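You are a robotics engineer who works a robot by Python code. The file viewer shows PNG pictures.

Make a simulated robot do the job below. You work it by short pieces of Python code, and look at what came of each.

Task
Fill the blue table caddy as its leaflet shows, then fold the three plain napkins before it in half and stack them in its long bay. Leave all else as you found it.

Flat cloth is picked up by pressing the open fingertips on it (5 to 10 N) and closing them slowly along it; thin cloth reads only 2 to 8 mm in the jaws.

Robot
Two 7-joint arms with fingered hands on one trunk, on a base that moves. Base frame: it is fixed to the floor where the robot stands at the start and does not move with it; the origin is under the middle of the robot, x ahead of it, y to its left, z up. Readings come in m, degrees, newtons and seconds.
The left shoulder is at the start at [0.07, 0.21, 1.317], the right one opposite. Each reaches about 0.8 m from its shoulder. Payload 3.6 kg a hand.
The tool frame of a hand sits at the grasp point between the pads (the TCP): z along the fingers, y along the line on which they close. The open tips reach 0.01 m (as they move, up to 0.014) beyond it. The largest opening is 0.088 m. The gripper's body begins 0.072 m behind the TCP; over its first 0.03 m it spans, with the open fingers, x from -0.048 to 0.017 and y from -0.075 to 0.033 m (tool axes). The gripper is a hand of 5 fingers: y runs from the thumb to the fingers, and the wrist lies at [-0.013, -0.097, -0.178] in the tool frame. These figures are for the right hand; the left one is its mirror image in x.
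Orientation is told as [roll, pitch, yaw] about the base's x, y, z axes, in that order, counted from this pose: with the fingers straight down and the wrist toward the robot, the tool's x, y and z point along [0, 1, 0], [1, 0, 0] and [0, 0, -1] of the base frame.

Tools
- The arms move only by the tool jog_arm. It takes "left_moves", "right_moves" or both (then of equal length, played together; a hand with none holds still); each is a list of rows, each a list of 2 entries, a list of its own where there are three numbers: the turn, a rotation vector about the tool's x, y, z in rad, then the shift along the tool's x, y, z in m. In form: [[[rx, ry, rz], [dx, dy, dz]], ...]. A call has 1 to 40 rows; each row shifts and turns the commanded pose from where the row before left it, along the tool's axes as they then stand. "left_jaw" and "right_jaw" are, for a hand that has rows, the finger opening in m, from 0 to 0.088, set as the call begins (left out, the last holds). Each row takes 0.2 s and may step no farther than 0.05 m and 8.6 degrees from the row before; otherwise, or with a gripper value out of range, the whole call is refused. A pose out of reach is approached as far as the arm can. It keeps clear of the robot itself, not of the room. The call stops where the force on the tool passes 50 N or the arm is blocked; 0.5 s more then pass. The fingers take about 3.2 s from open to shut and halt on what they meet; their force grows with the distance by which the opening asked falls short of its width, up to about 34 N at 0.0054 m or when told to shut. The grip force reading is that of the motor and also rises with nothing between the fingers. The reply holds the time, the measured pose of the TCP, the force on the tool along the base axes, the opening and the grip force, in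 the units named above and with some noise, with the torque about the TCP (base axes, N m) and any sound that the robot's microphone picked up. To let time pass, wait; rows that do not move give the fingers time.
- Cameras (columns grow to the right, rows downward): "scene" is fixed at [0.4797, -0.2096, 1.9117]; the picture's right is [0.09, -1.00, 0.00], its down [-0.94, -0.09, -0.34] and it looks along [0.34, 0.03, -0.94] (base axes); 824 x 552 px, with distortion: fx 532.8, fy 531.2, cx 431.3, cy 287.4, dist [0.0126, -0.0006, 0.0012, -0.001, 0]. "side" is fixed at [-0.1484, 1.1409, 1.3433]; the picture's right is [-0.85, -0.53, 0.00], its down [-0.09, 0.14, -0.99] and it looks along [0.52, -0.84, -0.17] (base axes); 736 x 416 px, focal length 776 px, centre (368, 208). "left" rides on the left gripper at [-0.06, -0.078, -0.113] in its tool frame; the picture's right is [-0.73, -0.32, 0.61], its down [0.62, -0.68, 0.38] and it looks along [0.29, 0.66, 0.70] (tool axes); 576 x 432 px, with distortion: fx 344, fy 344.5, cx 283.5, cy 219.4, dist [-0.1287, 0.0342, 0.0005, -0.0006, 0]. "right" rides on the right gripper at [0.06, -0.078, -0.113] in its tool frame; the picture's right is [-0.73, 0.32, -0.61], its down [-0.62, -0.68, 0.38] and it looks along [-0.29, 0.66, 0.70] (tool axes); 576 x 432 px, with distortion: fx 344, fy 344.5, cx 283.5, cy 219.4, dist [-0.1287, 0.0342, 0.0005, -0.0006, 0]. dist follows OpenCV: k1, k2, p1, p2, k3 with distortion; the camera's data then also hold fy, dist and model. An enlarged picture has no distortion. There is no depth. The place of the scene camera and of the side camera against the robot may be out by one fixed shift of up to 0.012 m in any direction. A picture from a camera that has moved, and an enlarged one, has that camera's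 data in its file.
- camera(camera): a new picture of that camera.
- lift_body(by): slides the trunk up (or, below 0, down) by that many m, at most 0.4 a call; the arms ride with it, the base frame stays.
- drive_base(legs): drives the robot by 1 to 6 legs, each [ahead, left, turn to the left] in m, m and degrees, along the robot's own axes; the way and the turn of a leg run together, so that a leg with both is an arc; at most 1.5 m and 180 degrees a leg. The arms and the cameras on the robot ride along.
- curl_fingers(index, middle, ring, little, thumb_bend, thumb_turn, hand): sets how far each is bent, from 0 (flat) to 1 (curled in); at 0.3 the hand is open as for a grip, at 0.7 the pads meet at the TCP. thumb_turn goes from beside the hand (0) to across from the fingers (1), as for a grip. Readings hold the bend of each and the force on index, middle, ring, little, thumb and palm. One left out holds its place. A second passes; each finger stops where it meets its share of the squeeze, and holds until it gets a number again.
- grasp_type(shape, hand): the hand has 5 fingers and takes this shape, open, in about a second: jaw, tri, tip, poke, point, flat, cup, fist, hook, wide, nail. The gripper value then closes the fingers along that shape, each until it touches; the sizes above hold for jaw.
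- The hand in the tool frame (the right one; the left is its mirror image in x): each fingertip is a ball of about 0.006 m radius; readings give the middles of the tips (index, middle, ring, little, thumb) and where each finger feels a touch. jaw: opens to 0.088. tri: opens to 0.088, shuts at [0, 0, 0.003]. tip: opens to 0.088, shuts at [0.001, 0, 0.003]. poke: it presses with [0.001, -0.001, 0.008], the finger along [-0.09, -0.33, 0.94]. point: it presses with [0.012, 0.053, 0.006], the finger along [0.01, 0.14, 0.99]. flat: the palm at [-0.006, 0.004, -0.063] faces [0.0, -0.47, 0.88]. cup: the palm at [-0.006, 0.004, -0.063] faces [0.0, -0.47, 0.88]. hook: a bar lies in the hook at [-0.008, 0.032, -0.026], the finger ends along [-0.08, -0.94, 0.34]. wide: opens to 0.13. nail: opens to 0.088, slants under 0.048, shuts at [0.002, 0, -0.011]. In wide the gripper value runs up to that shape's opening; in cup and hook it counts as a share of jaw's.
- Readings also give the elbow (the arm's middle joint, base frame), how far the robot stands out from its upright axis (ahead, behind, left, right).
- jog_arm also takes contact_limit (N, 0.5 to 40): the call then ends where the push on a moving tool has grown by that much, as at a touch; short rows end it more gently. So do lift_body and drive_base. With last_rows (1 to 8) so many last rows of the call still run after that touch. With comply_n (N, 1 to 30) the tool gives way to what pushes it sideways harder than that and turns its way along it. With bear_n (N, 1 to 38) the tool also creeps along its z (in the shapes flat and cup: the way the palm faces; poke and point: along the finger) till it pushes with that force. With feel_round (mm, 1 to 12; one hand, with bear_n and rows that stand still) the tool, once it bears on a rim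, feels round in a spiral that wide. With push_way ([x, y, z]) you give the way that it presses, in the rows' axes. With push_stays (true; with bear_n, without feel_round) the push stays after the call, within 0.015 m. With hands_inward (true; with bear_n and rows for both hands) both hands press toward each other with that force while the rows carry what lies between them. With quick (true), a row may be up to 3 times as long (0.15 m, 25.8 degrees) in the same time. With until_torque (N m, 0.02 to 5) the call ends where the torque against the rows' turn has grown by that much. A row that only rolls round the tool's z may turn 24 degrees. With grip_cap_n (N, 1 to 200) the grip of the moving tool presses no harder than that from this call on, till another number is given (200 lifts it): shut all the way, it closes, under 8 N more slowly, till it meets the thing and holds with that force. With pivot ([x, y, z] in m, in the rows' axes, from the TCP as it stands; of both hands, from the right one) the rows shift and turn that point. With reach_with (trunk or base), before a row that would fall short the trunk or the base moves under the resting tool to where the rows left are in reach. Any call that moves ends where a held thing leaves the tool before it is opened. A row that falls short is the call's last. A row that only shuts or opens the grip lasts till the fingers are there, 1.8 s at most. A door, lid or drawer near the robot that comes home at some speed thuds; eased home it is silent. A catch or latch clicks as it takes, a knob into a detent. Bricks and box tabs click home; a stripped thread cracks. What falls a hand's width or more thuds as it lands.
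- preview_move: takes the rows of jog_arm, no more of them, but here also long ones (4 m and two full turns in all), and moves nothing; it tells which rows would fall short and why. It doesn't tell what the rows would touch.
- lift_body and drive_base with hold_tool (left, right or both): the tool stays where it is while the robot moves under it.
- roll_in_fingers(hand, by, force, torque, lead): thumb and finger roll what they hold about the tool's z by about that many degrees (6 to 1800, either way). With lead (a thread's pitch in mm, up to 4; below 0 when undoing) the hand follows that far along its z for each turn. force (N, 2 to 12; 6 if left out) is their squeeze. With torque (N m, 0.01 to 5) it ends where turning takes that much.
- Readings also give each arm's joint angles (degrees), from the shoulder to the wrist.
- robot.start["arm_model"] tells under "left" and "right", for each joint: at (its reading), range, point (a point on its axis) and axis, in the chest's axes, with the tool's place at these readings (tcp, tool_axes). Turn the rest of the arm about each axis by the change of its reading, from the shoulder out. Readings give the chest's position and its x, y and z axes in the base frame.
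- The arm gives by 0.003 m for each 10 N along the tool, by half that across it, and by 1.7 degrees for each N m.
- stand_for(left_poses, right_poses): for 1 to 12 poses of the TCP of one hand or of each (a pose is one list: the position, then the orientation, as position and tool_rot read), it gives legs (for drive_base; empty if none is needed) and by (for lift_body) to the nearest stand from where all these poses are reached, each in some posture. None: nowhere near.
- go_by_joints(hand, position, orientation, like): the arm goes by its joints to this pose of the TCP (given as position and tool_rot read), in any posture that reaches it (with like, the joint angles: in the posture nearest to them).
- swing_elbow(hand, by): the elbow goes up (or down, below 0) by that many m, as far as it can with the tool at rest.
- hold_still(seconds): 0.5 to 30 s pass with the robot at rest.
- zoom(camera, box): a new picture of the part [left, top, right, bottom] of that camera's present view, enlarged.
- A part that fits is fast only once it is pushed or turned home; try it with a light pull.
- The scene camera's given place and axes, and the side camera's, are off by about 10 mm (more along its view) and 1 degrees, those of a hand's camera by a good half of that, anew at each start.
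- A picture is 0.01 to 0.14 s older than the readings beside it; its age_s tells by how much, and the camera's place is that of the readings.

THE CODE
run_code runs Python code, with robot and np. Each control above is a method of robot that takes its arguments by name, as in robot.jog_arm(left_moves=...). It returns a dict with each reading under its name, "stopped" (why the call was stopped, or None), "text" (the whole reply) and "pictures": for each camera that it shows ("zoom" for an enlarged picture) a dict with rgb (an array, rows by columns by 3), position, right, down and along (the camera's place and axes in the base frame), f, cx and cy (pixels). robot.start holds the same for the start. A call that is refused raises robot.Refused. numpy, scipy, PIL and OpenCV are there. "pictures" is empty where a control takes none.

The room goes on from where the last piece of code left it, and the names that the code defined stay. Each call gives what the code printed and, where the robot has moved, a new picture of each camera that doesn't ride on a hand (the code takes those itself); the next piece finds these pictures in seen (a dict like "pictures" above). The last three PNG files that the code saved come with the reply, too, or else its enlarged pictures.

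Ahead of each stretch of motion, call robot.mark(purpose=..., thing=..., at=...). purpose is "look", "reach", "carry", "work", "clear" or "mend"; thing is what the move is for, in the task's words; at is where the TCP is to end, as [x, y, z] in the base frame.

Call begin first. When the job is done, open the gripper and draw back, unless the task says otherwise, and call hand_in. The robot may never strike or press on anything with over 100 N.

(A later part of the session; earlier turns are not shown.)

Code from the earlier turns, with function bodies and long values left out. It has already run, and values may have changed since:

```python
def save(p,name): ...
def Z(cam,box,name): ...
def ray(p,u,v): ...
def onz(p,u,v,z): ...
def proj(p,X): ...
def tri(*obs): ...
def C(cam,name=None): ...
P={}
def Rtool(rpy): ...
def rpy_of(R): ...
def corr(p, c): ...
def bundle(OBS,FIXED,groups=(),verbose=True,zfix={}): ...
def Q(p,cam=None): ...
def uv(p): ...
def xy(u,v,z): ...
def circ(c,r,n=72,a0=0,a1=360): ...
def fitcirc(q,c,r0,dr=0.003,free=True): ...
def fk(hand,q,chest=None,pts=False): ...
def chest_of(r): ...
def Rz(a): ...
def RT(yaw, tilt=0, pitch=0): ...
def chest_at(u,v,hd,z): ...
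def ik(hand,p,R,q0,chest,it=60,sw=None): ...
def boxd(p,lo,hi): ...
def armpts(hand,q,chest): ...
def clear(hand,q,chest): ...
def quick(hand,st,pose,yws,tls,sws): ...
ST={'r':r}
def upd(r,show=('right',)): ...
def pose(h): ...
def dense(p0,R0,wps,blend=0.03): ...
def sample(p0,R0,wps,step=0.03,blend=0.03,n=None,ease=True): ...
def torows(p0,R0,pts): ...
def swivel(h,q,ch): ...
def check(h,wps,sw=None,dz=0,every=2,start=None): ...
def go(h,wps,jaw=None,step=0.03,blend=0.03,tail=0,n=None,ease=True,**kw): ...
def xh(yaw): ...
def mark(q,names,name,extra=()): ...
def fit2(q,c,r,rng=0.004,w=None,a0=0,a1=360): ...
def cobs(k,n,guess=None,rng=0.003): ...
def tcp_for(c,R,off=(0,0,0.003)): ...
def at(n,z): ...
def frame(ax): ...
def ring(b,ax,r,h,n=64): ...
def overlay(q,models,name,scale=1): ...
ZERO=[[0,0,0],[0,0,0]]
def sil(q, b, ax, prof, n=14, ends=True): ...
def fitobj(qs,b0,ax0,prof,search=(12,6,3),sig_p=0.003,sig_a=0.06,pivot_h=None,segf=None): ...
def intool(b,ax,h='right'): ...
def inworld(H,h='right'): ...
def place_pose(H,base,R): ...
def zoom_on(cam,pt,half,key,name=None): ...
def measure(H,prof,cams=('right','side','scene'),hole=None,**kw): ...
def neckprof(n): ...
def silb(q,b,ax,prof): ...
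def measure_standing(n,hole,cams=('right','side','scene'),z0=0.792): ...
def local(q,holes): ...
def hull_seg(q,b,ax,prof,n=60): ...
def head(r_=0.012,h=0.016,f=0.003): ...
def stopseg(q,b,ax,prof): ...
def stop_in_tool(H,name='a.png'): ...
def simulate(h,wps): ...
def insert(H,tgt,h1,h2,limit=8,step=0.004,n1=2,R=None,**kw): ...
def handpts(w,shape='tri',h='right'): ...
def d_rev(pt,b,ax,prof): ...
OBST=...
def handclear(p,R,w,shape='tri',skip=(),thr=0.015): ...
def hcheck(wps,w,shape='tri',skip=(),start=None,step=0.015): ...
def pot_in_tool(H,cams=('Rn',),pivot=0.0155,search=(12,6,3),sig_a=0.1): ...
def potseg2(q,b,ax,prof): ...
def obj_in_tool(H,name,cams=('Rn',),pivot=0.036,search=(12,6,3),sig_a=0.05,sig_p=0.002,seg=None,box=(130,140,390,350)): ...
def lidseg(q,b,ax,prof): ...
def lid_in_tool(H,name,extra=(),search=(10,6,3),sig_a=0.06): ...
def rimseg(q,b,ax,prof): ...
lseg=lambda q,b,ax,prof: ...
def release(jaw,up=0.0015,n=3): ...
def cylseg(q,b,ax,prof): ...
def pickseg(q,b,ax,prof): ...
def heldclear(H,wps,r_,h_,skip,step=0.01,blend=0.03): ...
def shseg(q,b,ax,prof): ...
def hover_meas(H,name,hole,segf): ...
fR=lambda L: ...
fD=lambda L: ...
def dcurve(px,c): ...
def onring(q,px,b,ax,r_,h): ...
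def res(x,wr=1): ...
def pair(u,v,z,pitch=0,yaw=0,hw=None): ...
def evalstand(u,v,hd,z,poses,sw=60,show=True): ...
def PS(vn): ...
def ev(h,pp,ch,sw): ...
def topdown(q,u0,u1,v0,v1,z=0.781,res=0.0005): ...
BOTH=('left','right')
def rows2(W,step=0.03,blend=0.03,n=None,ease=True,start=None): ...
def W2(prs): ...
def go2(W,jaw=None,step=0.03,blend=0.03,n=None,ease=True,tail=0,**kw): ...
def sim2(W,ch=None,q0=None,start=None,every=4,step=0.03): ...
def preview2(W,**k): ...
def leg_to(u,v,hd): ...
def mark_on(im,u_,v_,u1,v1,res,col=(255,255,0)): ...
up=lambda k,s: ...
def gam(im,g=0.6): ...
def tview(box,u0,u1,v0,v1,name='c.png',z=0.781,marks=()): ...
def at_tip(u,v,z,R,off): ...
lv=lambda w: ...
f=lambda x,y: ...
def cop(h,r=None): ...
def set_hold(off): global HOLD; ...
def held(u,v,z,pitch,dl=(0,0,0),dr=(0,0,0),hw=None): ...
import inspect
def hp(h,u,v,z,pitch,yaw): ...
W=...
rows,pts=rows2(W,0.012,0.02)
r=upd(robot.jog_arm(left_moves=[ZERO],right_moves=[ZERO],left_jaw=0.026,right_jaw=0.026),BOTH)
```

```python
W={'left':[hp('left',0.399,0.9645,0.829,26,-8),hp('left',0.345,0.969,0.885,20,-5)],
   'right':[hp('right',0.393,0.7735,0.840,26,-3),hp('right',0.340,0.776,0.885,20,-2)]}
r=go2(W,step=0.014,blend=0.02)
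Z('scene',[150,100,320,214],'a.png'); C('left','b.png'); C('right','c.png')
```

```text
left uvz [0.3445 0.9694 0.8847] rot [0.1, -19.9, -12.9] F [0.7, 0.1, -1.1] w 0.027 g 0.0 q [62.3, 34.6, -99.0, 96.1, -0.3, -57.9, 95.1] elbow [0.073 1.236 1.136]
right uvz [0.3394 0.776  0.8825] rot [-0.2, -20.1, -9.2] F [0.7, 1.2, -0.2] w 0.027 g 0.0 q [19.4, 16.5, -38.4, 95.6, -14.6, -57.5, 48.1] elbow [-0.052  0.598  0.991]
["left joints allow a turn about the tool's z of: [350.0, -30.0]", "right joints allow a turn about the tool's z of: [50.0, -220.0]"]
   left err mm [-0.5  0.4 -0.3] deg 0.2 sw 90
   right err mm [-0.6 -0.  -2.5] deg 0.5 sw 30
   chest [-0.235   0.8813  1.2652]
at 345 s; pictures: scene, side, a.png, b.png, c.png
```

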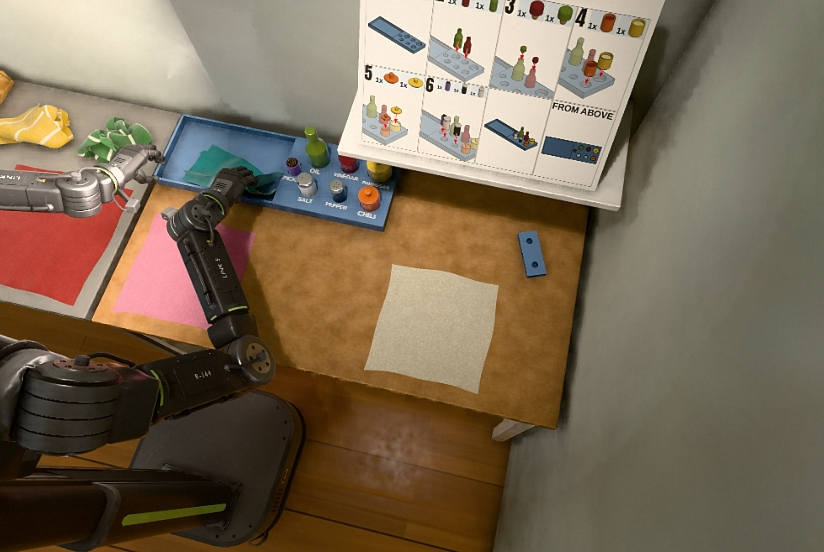

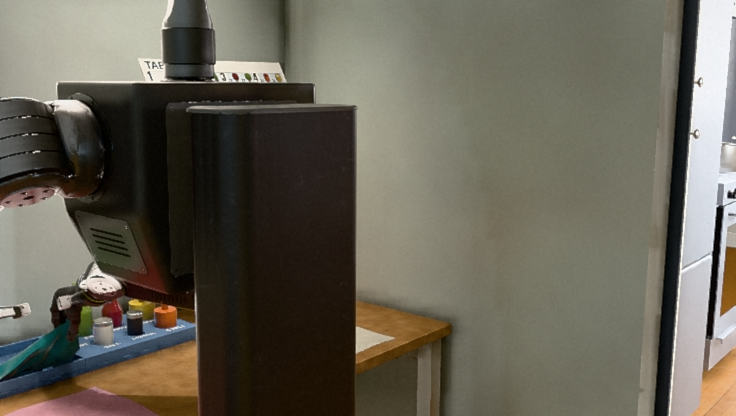

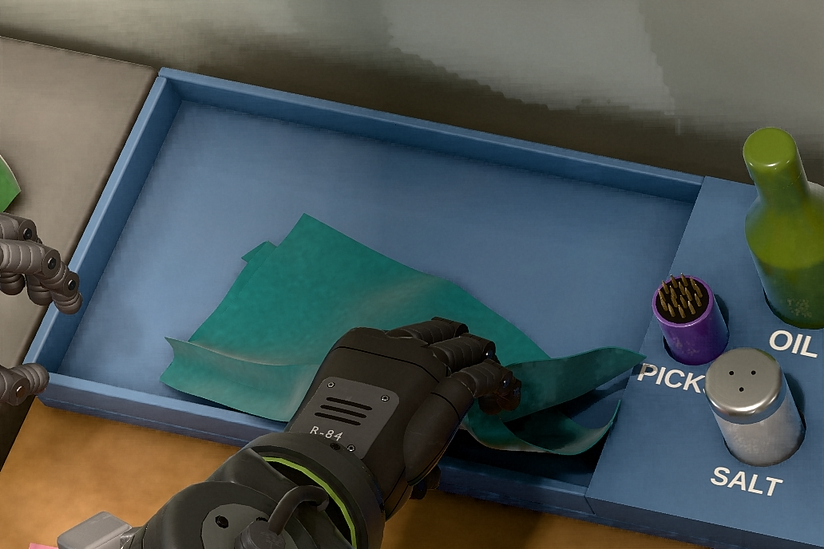

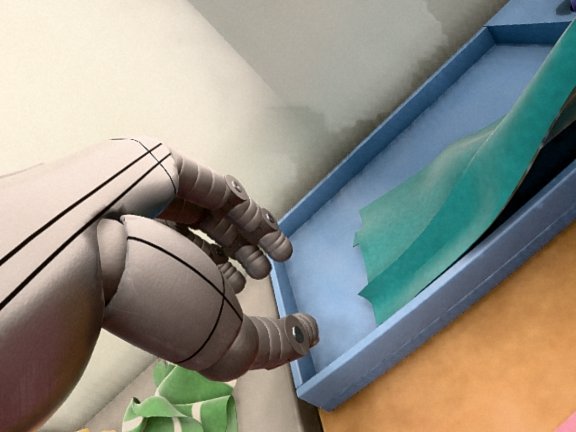

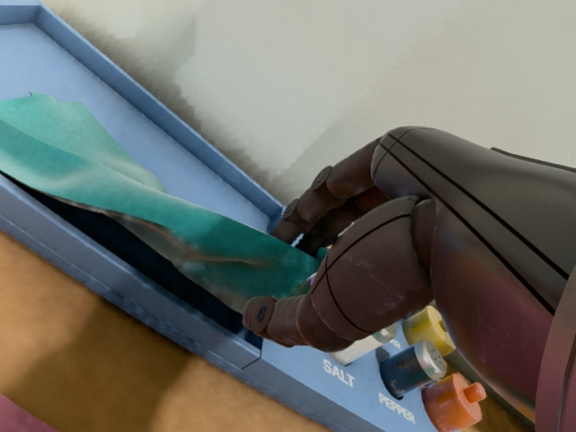

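```python
Z('right',[200,170,400,320],'a.png')
Z('side',[0,280,160,370],'b.png')
Z('scene',[205,155,295,215],'c.png')
r=ST['r']; print(r['right_fingertips'],r['right_finger forces'],r['right_bend'])
```

```text
[[0.0056, 0.0197, 0.0026], [-0.0097, 0.0191, 0.0024], [-0.0219, 0.0193, 0.0001], [-0.0366, 0.021, -0.0098], [-0.0008, -0.0199, 0.0031]] [0.0, 0.0, 0.0, 0.0, 0.0, 0.0] [0.58, 0.58, 0.59, 0.58, 0.58, 1.0]
at 345 s; pictures: a.png, b.png, c.png
```

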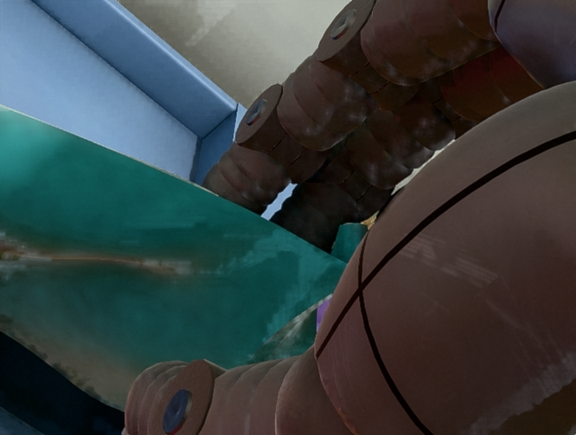

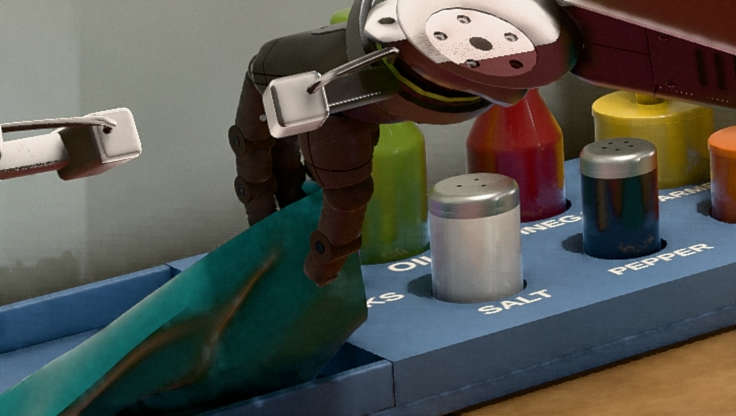

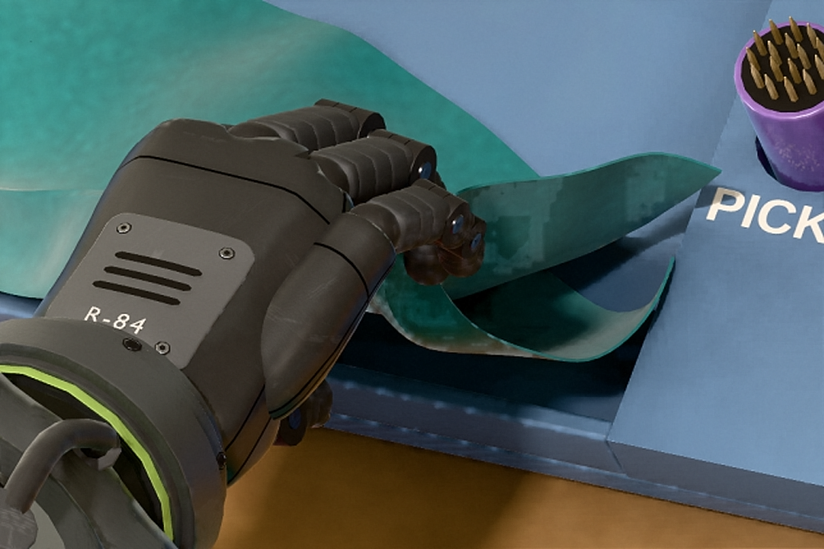

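```python
tview([150,100,320,214],0.33,0.57,0.69,1.05,'a.png',z=0.793)
Z('left',[330,170,530,320],'b.png'); P['Lz']=robot.zoom(camera='left',box=[330,170,530,320])['pictures']['zoom']
Z('scene',[175,135,245,182],'c.png'); P['Sz']=robot.zoom(camera='scene',box=[175,135,245,182])['pictures']['zoom']
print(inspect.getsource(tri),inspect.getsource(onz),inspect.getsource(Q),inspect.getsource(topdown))
```

```text
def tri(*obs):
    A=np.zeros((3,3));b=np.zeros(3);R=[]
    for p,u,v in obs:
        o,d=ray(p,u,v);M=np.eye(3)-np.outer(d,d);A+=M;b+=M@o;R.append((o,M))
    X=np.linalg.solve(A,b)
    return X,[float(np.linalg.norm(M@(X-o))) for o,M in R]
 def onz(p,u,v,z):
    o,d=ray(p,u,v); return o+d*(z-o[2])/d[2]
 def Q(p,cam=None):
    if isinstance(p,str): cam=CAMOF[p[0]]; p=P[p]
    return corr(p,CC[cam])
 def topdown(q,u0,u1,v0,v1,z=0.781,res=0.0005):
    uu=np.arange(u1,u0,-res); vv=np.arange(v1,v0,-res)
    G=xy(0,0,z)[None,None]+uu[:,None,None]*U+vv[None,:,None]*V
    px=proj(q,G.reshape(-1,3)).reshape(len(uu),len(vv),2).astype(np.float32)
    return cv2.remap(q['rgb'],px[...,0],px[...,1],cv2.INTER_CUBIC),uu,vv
at 345 s; pictures: a.png, b.png, c.png
```

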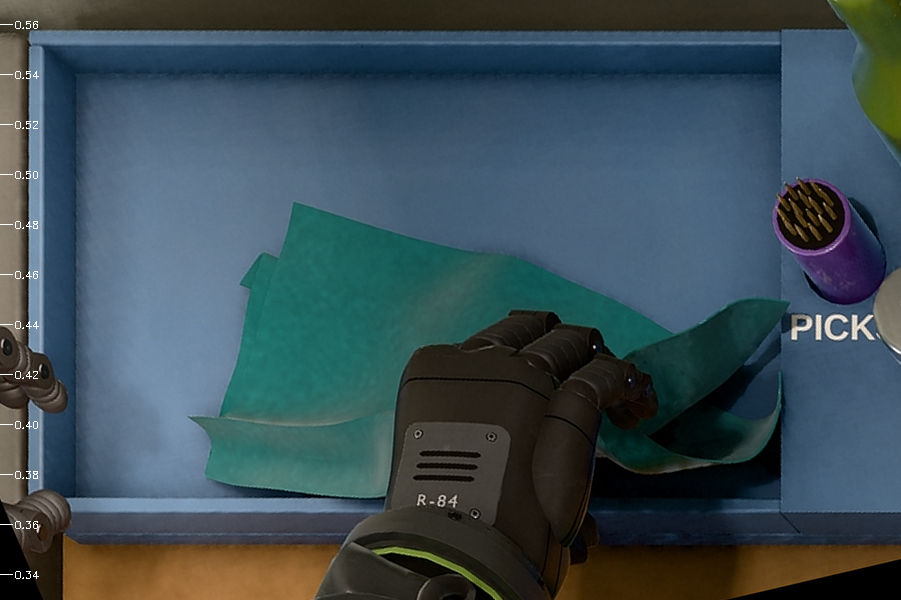

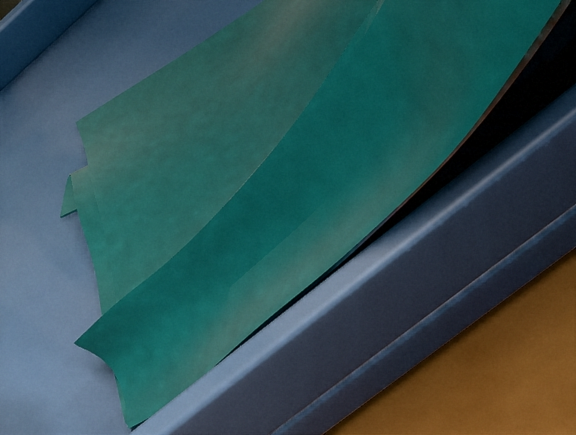

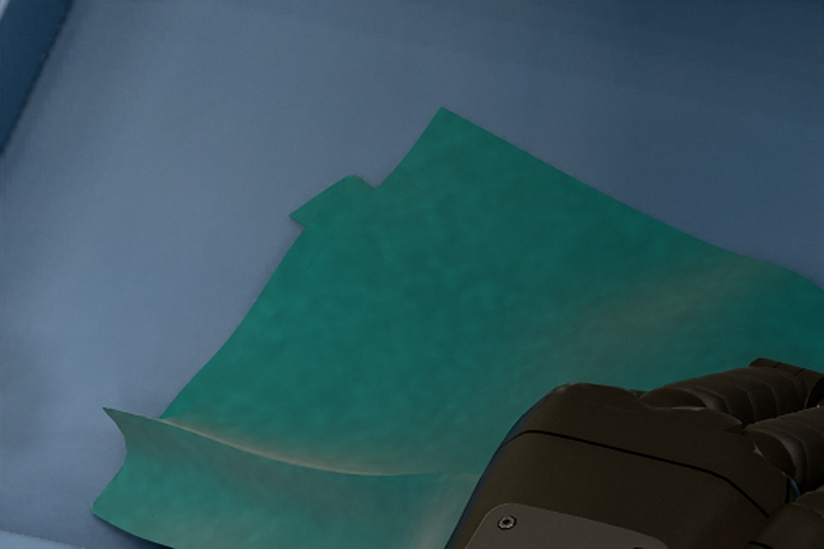

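```python
L_,S_=Q('Lz'),Q('Sz')
for n,a,b in [('T',(74,343),(104,407)),('I',(114,377),(128,448)),('L',(130,430),(90,513)),('top corner',(76,122),(441,107)),('low corner',(61,217),(289,216)),('low bend',(71,174),(353,176))]:
    X_,e=tri((L_,*a),(S_,*b)); print(n,uv(X_),np.round(e,4))
print(pose('left'),pose('right'))
print(OBST)
```

```text
T [0.3969 0.9658 0.8071] [0.0005 0.0005]
I [0.3953 0.9659 0.7926] [0.0004 0.0004]
L [0.3796 0.9687 0.792 ] [0.0002 0.0002]
top corner [0.4892 0.9326 0.7934] [0.0004 0.0004]
low corner [0.4565 0.9544 0.793 ] [0.0004 0.0004]
low bend [0.4683 0.9441 0.7941] [0.0003 0.0003]
(array([1.0661, 0.4573, 0.8847]), array([[ 0.2227,  0.9166,  0.3322],
       [ 0.9749, -0.2099, -0.0743],
       [ 0.0016,  0.3404, -0.9403]])) (array([1.0351, 0.2663, 0.8825]), array([[ 0.1611,  0.927 ,  0.3387],
       [ 0.9869, -0.1501, -0.0584],
       [-0.0033,  0.3437, -0.9391]]))
{'red': (array([1.1652, 0.0509, 0.7921]), array([0., 0., 1.]), [(0.0203, 0), (0.0217, 0.002), (0.0217, 0.056), (0.0119, 0.078), (0.0119, 0.1), (0.0124, 0.1001), (0.0124, 0.116)]), 'green': (array([1.1764, 0.1253, 0.7917]), array([0., 0., 1.]), [(0.0232, 0), (0.0246, 0.002), (0.0246, 0.0705), (0.0119, 0.0925), (0.0119, 0.1153), (0.0124, 0.1154), (0.0124, 0.1313)]), 'pep': (array([1.0801, 0.0624, 0.7915]), array([0., 0., 1.]), [(0.017, 0), (0.017, 0.068)]), 'salt': (array([1.0904, 0.1369, 0.7915]), array([0., 0., 1.]), [(0.019, 0), (0.019, 0.068)]), 'picks': (array([1.1393, 0.1792, 0.7915]), array([0., 0., 1.]), [(0.015, 0), (0.015, 0.066)]), 'opot': (array([ 1.0701, -0.0126,  0.7911]), array([0., 0., 1.]), [(0.0203, 0), (0.0233, 0.003), (0.0233, 0.0576), (0.0075, 0.0577), (0.0075, 0.074)]), 'ypot': (array([ 1.1562, -0.0239,  0.7907]), array([0., 0., 1.]), [(0.0247, 0), (0.0277, 0.003),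 (0.0277, 0.0576), (0.0075, 0.0577), (0.0075, 0.074)])}
at 345 s; pictures: none, as the robot has not moved
```

```python
P['Rz']=Z('right',[200,170,400,320],'a.png'); P['Dz']=Z('side',[0,280,160,370],'b.png')
R_,D_=Q('Rz'),Q('Dz')
def plane(q,a,b):
    o,d1=ray(q,*a); o,d2=ray(q,*b); n=np.cross(d1,d2); return o,n/np.linalg.norm(n)
o1,n1=plane(R_,(0,107),(345,263))
p,R=pose('right')
for px in [(130,300),(200,255),(250,225),(305,197),(318,185)]:
    o,d=ray(D_,*px); t=((o1-o)@n1)/(d@n1); X_=o+t*d; print(px,uv(X_),'tool',(R.T@(X_-p)).round(4))
X_,e=tri((R_,348,232),(D_,311,186)); print('hook',uv(X_),(R.T@(X_-p)).round(4),e)
for i,t in enumerate(ST['r']['right_fingertips']):
    w=p+R@np.array(t); print(i,proj(R_,w).round(),proj(D_,w).round())
Z('side',[45,305,95,333],'c.png')
```

```text
(130, 300) [0.3528 0.8406 0.869 ] tool [0.0651 0.0064 0.0165]
(200, 255) [0.3421 0.8169 0.8837] tool [ 0.041   0.0019 -0.0007]
(250, 225) [0.3382 0.7977 0.892 ] tool [ 0.0217  0.0017 -0.0096]
(305, 197) [0.3434 0.7713 0.8961] tool [-0.0046  0.0085 -0.0114]
(318, 185) [0.3344 0.7704 0.9028] tool [-0.0058  0.0025 -0.0207]
hook [0.3547 0.763  0.8962] [-0.0126  0.0194 -0.0075] [0.0006747401651941613, 0.0006747401651940734]
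0 [[234. 188.]] [[263. 217.]]
1 [[299. 245.]] [[300. 209.]]
2 [[358. 281.]] [[329. 197.]]
3 [[460. 306.]] [[363. 166.]]
4 [[175. 416.]] [[326. 267.]]
at 345 s; pictures: a.png, b.png, c.png
```

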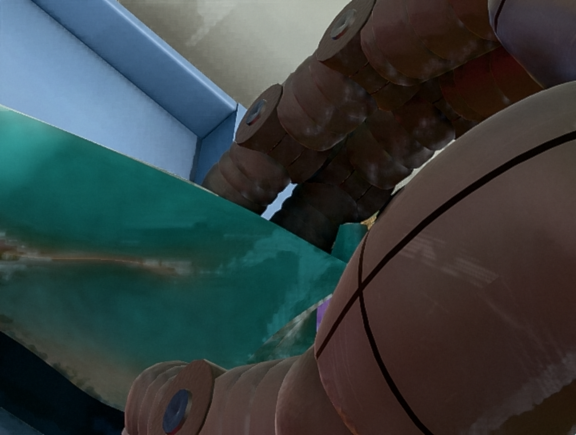

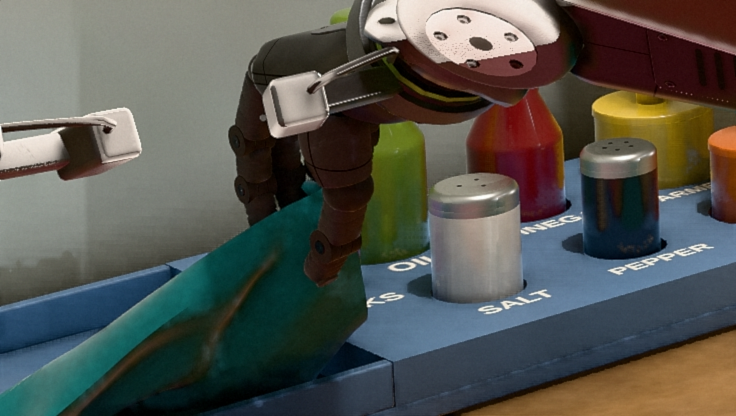

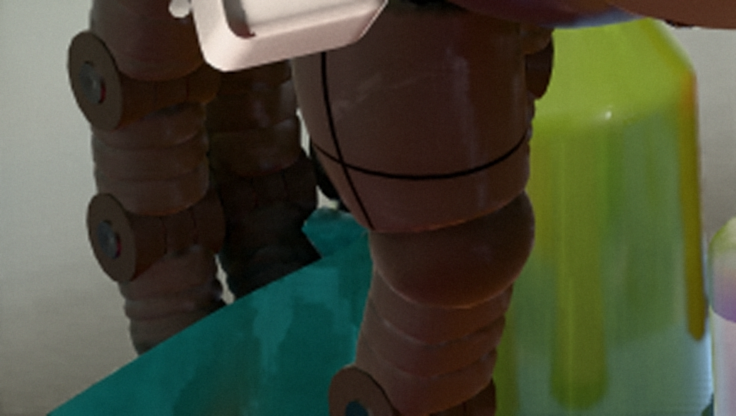

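```python
robot.mark(purpose='mend',thing='teal napkin',at=xy(0.435,0.792,0.905).tolist())
r=upd(robot.jog_arm(right_moves=[ZERO],right_jaw=0.0,grip_cap_n=15))
print(r['right_fingertips'],r['right_finger forces'])
Z('right',[150,130,430,340],'a.png'); Z('side',[0,280,160,370],'b.png')
```

```text
right uvz [0.3395 0.7762 0.8827] rot [-0.2, -20.0, -9.2] F [0.5, 1.1, 0.0] w 0.0 g 11.6 q [19.4, 16.5, -38.4, 95.6, -14.6, -57.5, 48.0] elbow [-0.052  0.598  0.991]
["right joints allow a turn about the tool's z of: [50.0, -220.0]"]
[[0.0061, 0.0043, 0.0037], [-0.0091, 0.0019, 0.005], [-0.0231, -0.0016, 0.0003], [-0.0353, 0.0007, -0.0094], [-0.001, -0.0072, 0.0036]] [0.0, 0.1, 0.0, 0.1, 0.0, 0.1]
at 346 s; pictures: scene, side, a.png, b.png
```

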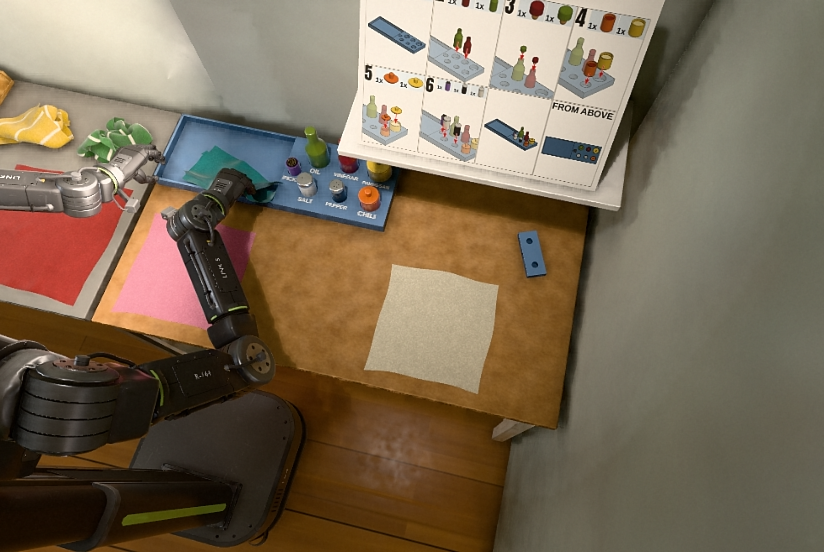

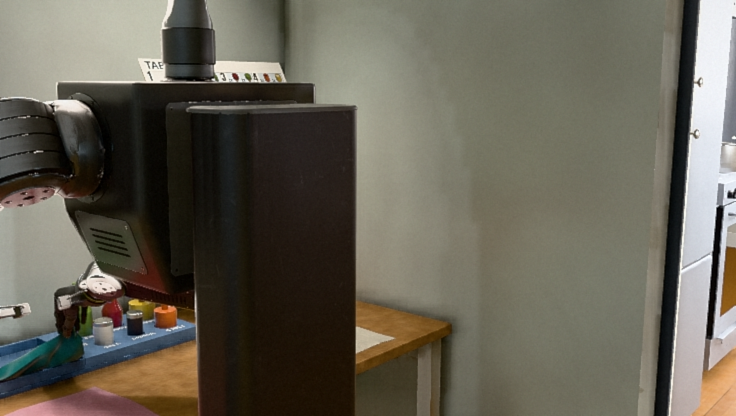

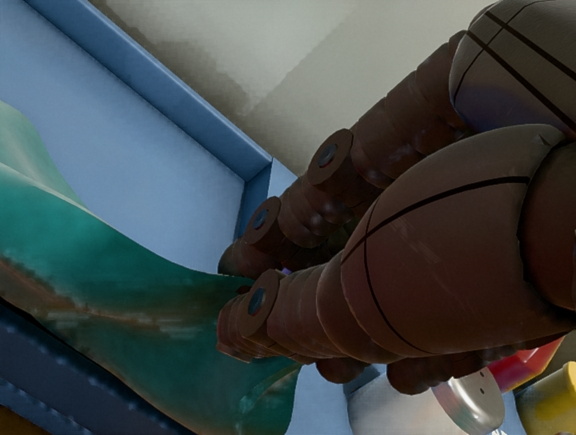

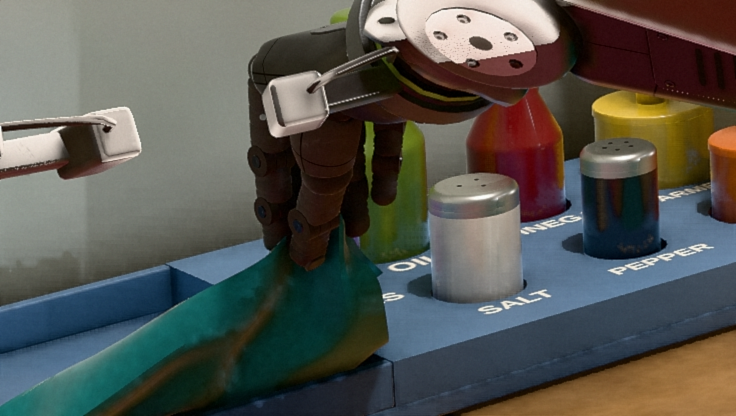

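```python
Z('side',[40,308,104,344],'a.png'); P['Dz']=robot.zoom(camera='side',box=[40,308,104,344])['pictures']['zoom']
tview([150,100,320,214],0.33,0.57,0.69,1.05,'b.png',z=0.793)
C('left','c.png')
```

```text
at 347 s; pictures: a.png, b.png, c.png
```

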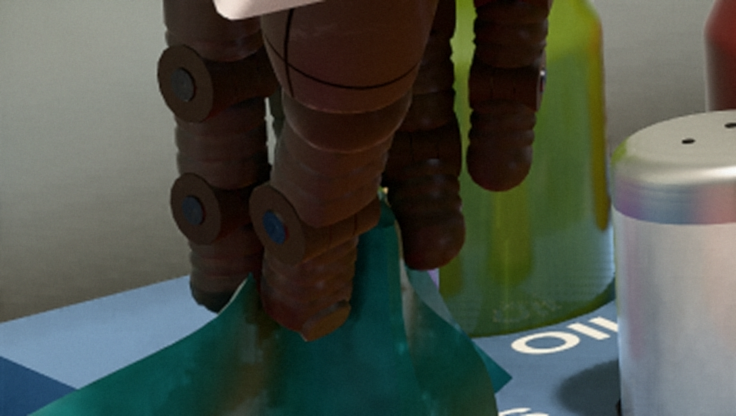

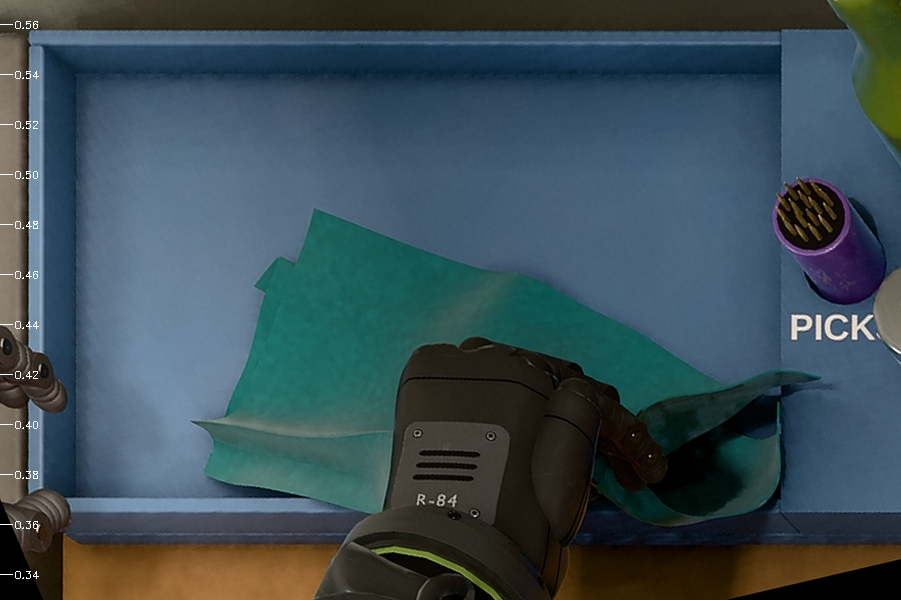

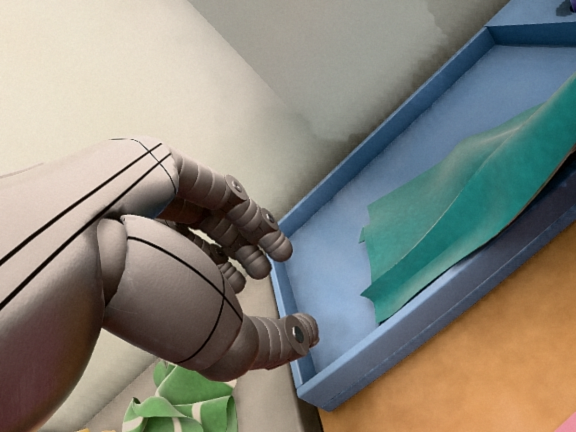

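```python
wps=[hp('right',0.365,0.782,0.907,21,-2),hp('right',0.465,0.786,0.925,24,-2)]
print(simulate('right',wps))
r=go('right',wps,step=0.016,blend=0.04)
tview([150,100,320,214],0.33,0.57,0.69,1.05,'a.png',z=0.793)
C('left','b.png'); Z('side',[0,280,160,370],'c.png')
```

```text
(np.float64(0.212), np.float64(30.393659568287912), np.float64(1.2495337685429053e-05), array([ 40.,   7., -37.,  66., -12., -46.,  46.]))
right uvz [0.4645 0.7855 0.9253] rot [0.4, -24.0, -10.2] F [0.0, 1.6, -0.2] w 0.0 g 15.4 q [39.2, 7.2, -37.3, 67.5, -11.7, -46.9, 46.3] elbow [0.039 0.645 1.042]
["right joints allow a turn about the tool's z of: [70.0, -50.0]"]
  err mm [-0.5 -0.5  0.3] deg 0.5 sw 30 shelf (np.float64(0.213), 'fore') chest z 1.2644
at 350 s; pictures: scene, side, a.png, b.png, c.png
```

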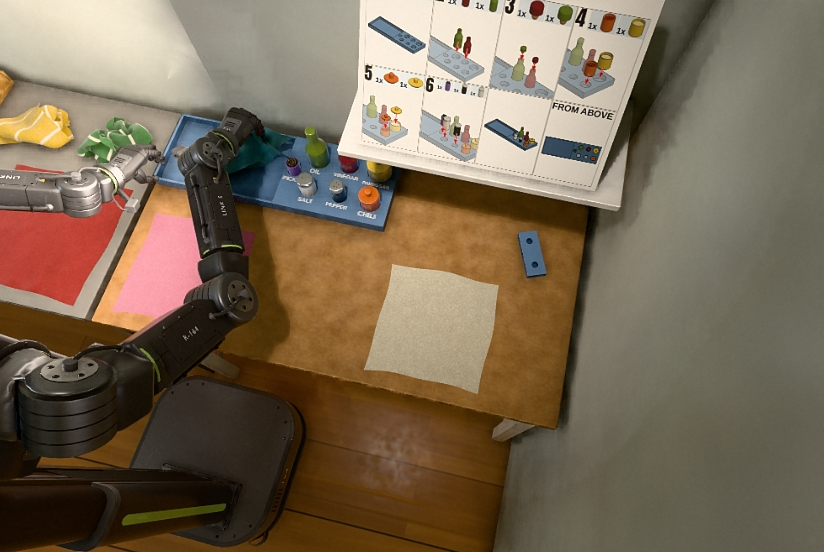

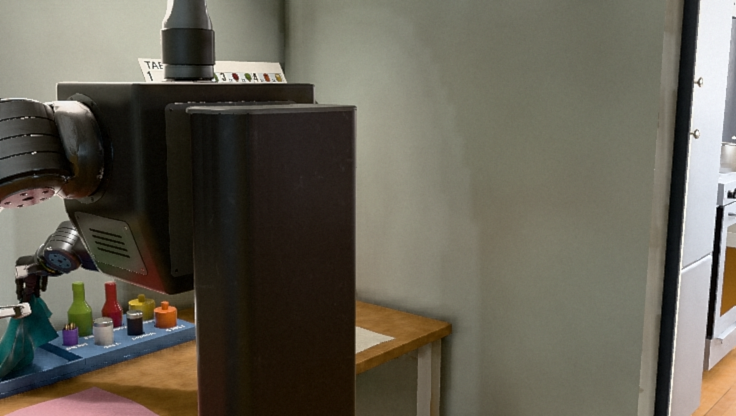

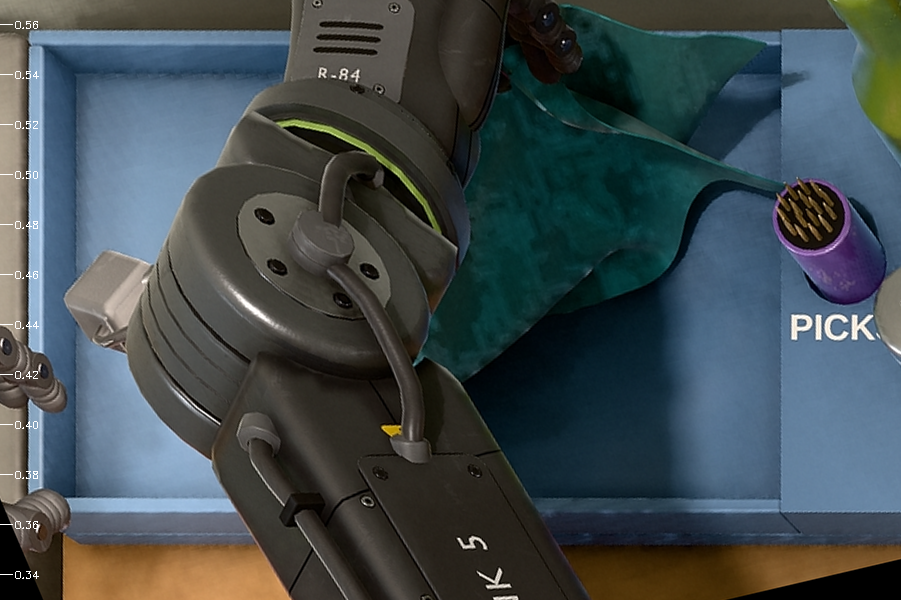

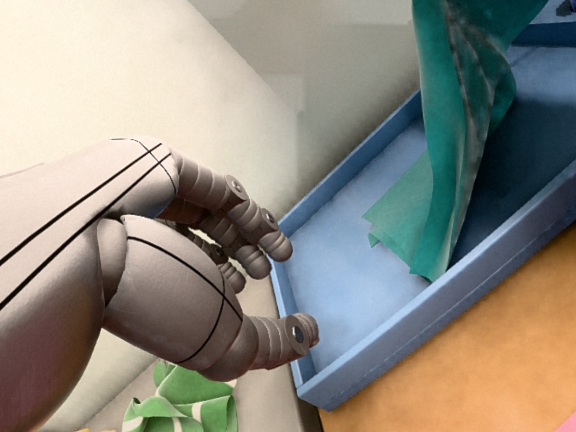

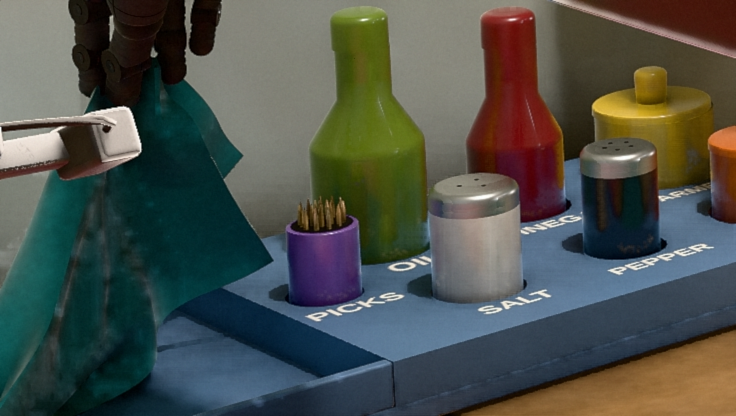

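```python
P['Lz']=Z('left',[320,130,533,290],'a.png')
P['R0']=C('right','b.png')
P['Dz']=Z('side',[0,300,160,390],'c.png')
```

```text
at 350 s; pictures: a.png, b.png, c.png
```

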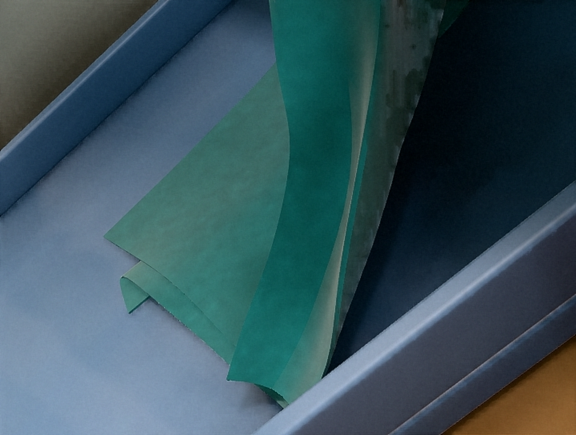

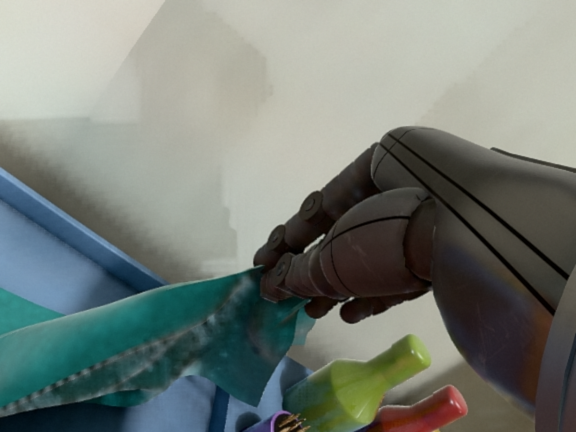

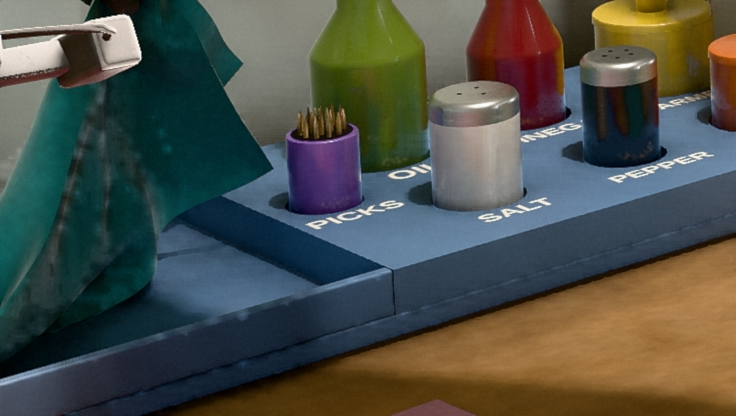

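```python
L_,R_,D_=Q('Lz'),Q('R0'),Q('Dz')
for n,px,z in [('T',(228,379),0.806),('T',(228,379),0.80),('I',(275,392),0.794),('L',(290,405),0.793),('topc',(104,237),0.794),('lowc',(129,313),0.793),('bend',(121,279),0.80)]:
    print(n,uv(onz(L_,*px,z)))
def curve3d(qa,ptsa,qb,ptsb):
    # for points of a, the nearest meeting with a polyline in b
    B=np.array(ptsb,float); BB=np.vstack([np.linspace(B[i],B[i+1],40) for i in range(len(B)-1)])
    for a in ptsa:
        best=min(((tri((qa,*a),(qb,*b)),b) for b in BB),key=lambda t:t[0][1][0])
        print(a,uv(best[0][0]),round(best[0][1][0],4),best[1].round())
P['L0']=C('left'); L0=Q('L0')
print('T from side')
curve3d(L_,[(228,379),(250,315),(270,250),(285,190),(290,140),(283,90),(274,40),(270,0)],D_,[(0,215),(22,170),(38,120),(60,70),(90,20)])
print('T from right')
curve3d(L_,[(228,379),(250,315),(270,250),(285,190),(290,140),(283,90),(274,40),(270,0)],R_,[(0,336),(60,317),(110,303),(165,287),(220,275),(260,268)])
print('L from right')
curve3d(L_,[(322,370),(333,310),(345,250),(358,180),(372,100),(382,10)],R_,[(0,408),(50,385),(100,365),(150,345),(200,322),(235,290)])
print('L from side')
curve3d(L_,[(322,370),(333,310),(345,250),(358,180),(372,100),(382,10)],D_,[(0,330),(25,280),(50,230),(75,160),(100,90)])
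```

```text
T [0.3839 0.9318 0.806 ]
T [0.3896 0.9322 0.8   ]
I [0.383 0.926 0.794]
L [0.3782 0.9255 0.793 ]
topc [0.4792 0.9342 0.794 ]
lowc [0.4415 0.943  0.793 ]
bend [0.4476 0.9378 0.8   ]
T from side
(228, 379) [0.2506 0.9219 0.9457] 0.0 [ 37. 123.]
(250, 315) [0.2559 0.9203 0.9418] 0.0 [ 35. 129.]
(270, 250) [0.2655 0.9174 0.9347] 0.0 [ 31. 141.]
(285, 190) [0.2793 0.9129 0.9253] 0.0 [ 27. 155.]
(290, 140) [0.3102 0.9042 0.9041] 0.0 [ 14. 186.]
(283, 90) [0.2967 0.9052 0.919 ] 0.0 [ 27. 156.]
(274, 40) [0.2961 0.9036 0.9236] 0.0 [ 31. 143.]
(270, 0) [0.3008 0.9007 0.9238] 0.0 [ 32. 138.]
T from right
(228, 379) [0.1291 0.9248 1.1073] 0.0271 [260. 268.]
(250, 315) [0.5407 0.8973 0.6565] 0.0188 [  0. 336.]
(270, 250) [0.5103 0.8833 0.7087] 0.0099 [  0. 336.]
(285, 190) [0.4845 0.874  0.7515] 0.0044 [  0. 336.]
(290, 140) [0.4661 0.8688 0.7823] 0.0019 [  0. 336.]
(283, 90) [0.4508 0.8658 0.8096] 0.0014 [  0. 336.]
(274, 40) [0.4382 0.8635 0.8324] 0.0013 [  0. 336.]
(270, 0) [0.4295 0.8617 0.8476] 0.0008 [  0. 336.]
L from right
(322, 370) [0.0881 0.9416 1.169 ] 0.0278 [235. 290.]
(333, 310) [0.4693 0.8683 0.7043] 0.0254 [  0. 408.]
(345, 250) [0.4582 0.8613 0.7338] 0.0184 [  0. 408.]
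(358, 180) [0.4436 0.8551 0.768 ] 0.0119 [  0. 408.]
(372, 100) [0.4281 0.8501 0.8022] 0.0063 [  0. 408.]
(382, 10) [0.4133 0.8467 0.8343] 0.0021 [  0. 408.]
L from side
(322, 370) [0.2288 0.9158 0.9628] 0.0064 [100.  90.]
(333, 310) [0.3425 0.9038 0.8417] 0.0054 [  0. 330.]
(345, 250) [0.3612 0.894  0.8335] 0.0039 [  0. 330.]
(358, 180) [0.3889 0.8795 0.8215] 0.0018 [  0. 330.]
(372, 100) [0.4057 0.864  0.8235] 0.0 [ 13. 303.]
(382, 10) [0.3979 0.855  0.8463] 0.0 [ 42. 247.]
at 350 s; pictures: none, as the robot has not moved
```

```python
def gapLR(pl,Rl,wl=0.034,pr=None,Rr=None,ql=None,qr=None):
    ch=chest_of(ST['r']); 
    if pr is None: pr,Rr=pose('right')
    ql,e=ik('left',pl,Rl,ql if ql is not None else ST['r']['left_joint angles'],ch); qr,e2=ik('right',pr,Rr,qr if qr is not None else ST['r']['right_joint angles'],ch)
    A=armpts('left',ql,ch)+[(n,pl+Rl@p_,r_) for n,p_,r_ in handpts(wl,'jaw','left')]
    B=armpts('right',qr,ch)+[(n,pr+Rr@p_,r_) for n,p_,r_ in handpts(0,'jaw','right')]
    g=min((np.linalg.norm(a[1]-b[1])-a[2]-b[2],a[0],b[0]) for a in A for b in B)
    return g,e,ql.round()
def bayclear(p,R,w,h):
    best=(9,'')
    for n,p_,r_ in handpts(w,'jaw',h):
        u,v,z=uv(p+R@p_)
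        for nm,(u0,u1,v0,v1,z1) in dict(near=(0.354,0.362,0.5,1.026,0.812),far=(0.540,0.548,0.5,1.026,0.812),left=(0.354,0.548,1.018,1.026,0.812),deck=(0.354,0.548,0.4,0.729,0.812),floor=(0.354,0.548,0.4,1.026,0.792)).items():
            d=np.linalg.norm([max(u0-u,0,u-u1),max(v0-v,0,v-v1),max(z-z1,0)])-r_
            if d<best[0]: best=(round(float(d),4),n,nm)
    return best
for yaw,tilt,pitch in [(25,-15,15),(25,-25,10),(15,-20,15),(20,-25,15),(30,-30,10)]:
    R=RT(yaw,tilt,pitch); p=xy(0.396,0.897,0.816)
    print(yaw,tilt,pitch,gapLR(p,R),bayclear(p,R,0.036,'left'))
```

```text
25 -15 15 ((np.float64(0.029539630536922337), 'wrist', 'cam'), np.float64(1.301277934262893e-05), array([ 53.,   6., -88.,  56.,  -0., -62., 116.])) (0.0038, 'thumb', 'near')
25 -25 10 ((np.float64(0.024650819958864256), 'cam', 'cam'), np.float64(2.1091688897986472e-06), array([ 51.,  11., -86.,  61.,  -0., -53., 121.])) (0.0047, 'thumb', 'near')
15 -20 15 ((np.float64(0.03985061109989823), 'cam', 'cam'), np.float64(1.5168340484630442e-06), array([ 52.,  13., -89.,  62.,  -3., -50., 117.])) (0.0025, 'thumb', 'near')
20 -25 15 ((np.float64(0.037492104790002465), 'cam', 'cam'), np.float64(2.388948281850902e-06), array([ 50.,  12., -87.,  62.,  -7., -52., 124.])) (0.0029, 'thumb', 'near')
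30 -30 10 ((np.float64(0.0241951889638337), 'cam', 'cam'), np.float64(8.607078601676778e-06), array([ 49.,  11., -84.,  61.,  -5., -54., 129.])) (0.0052, 'thumb', 'near')
at 350 s; pictures: none, as the robot has not moved
```

```python
P['L1']=P['Lz']; P['L0a']=P['L0']
Rg=RT(18,-18,14); pg=xy(0.397,0.897,0.816); ph=pg-Rg[:,2]*0.04
print(uv(ph),gapLR(ph,Rg),simulate('left',[(ph,Rg)]))
robot.mark(purpose='mend',thing='teal napkin',at=pg.tolist())
r=go('left',[(ph,Rg)],jaw=0.036,step=0.022)
P['L2']=C('left','a.png'); P['L2z']=Z('left',[170,130,437,330],'b.png')
```

```text
[0.3841 0.9054 0.8529] ((np.float64(0.01635608485212814), 'cam', 'cam'), np.float64(7.2653135488955495e-06), array([ 55.,  17., -89.,  74.,   2., -61., 113.])) (np.float64(0.34), np.float64(76.38358941941135), np.float64(4.922155386043039e-06), array([ 55.,  17., -89.,  74.,   2., -61., 113.]))
left uvz [0.3835 0.9048 0.8527] rot [-18.4, -13.3, 14.6] F [-0.2, 0.3, 0.4] w 0.036 g 0.0 q [55.0, 17.3, -88.9, 74.5, 2.3, -61.3, 113.2] elbow [0.084 1.149 1.092]
["left joints allow a turn about the tool's z of: [130.0, -40.0]"]
  err mm [-0.6 -0.6 -0.2] deg 0.1 sw 76 shelf (np.float64(0.34), 'cam') chest z 1.2646
at 352 s; pictures: scene, side, a.png, b.png
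```

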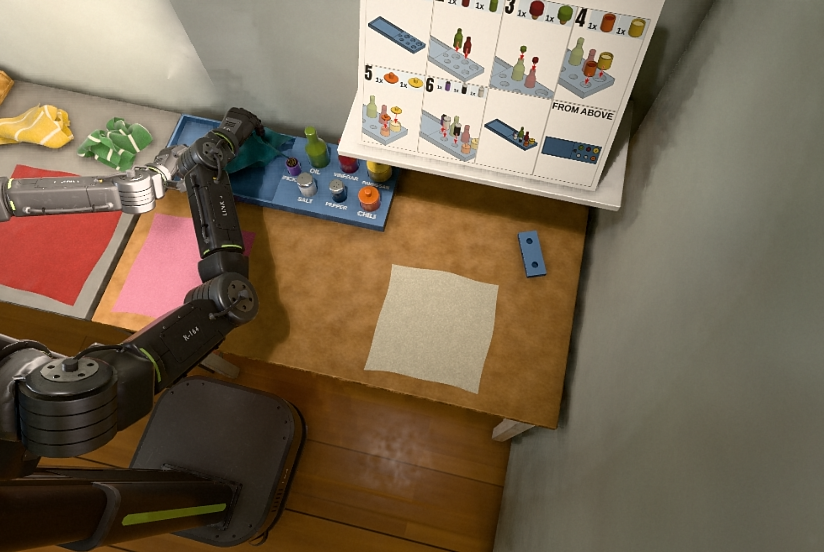

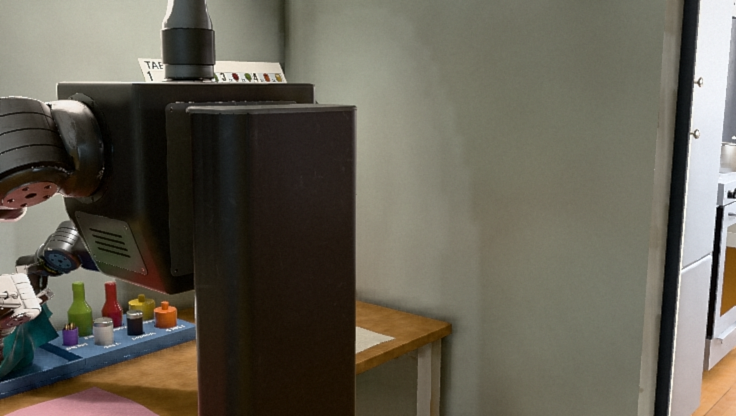

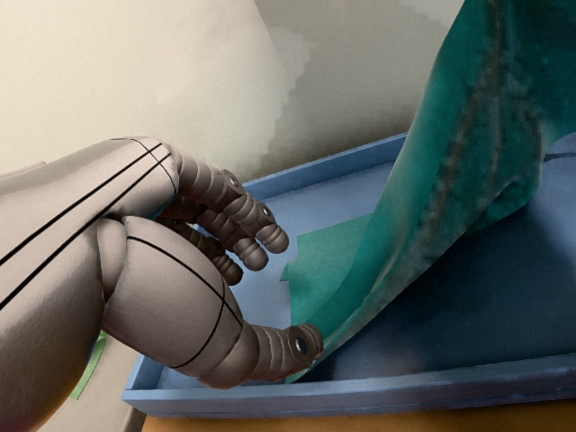

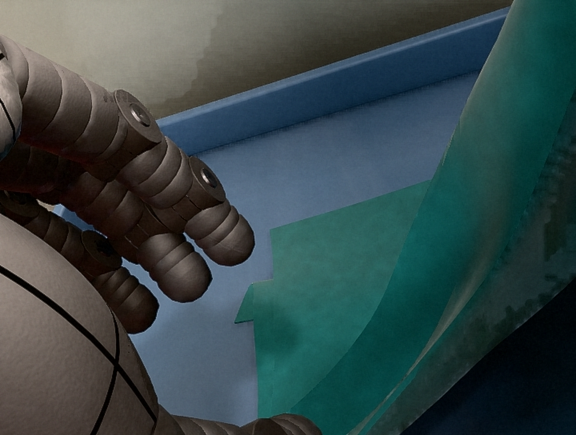

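```python
P['L3z']=Z('left',[250,230,463,390],'a.png')
A_,B_=Q('L1'),Q('L2z')
X_,e=tri((A_,104,237),(B_,270,229)); print('topc',uv(X_),e)
X_,e=tri((A_,129,313),(B_,234,322)); print('lowc',uv(X_),e)
print('T')
curve3d(A_,[(228,379),(240,345),(250,315),(270,250),(285,190),(290,140),(283,90),(274,40)],B_,[(270,430),(288,412),(330,372),(360,338),(385,292),(405,238),(432,182),(470,95)])
```

```text
topc [0.4785 0.9343 0.7947] [0.00022561779615871454, 0.00022561779615857608]
lowc [0.4388 0.9427 0.7954] [0.0001436606207594374, 0.00014366062075934225]
T
(228, 379) [0.4082 0.9336 0.7806] 0.0001 [270. 430.]
(240, 345) [0.3968 0.9246 0.799 ] 0.0001 [270. 430.]
(250, 315) [0.3898 0.9179 0.8114] 0.0 [273. 427.]
(270, 250) [0.3911 0.9047 0.8217] 0.0 [308. 393.]
(285, 190) [0.3979 0.8928 0.8264] 0.0 [352. 348.]
(290, 140) [0.4005 0.8848 0.8343] 0.0 [375. 311.]
(283, 90) [0.4082 0.8777 0.8405] 0.0 [397. 260.]
(274, 40) [0.4184 0.8701 0.8458] 0.0 [422. 204.]
at 352 s; pictures: a.png
```

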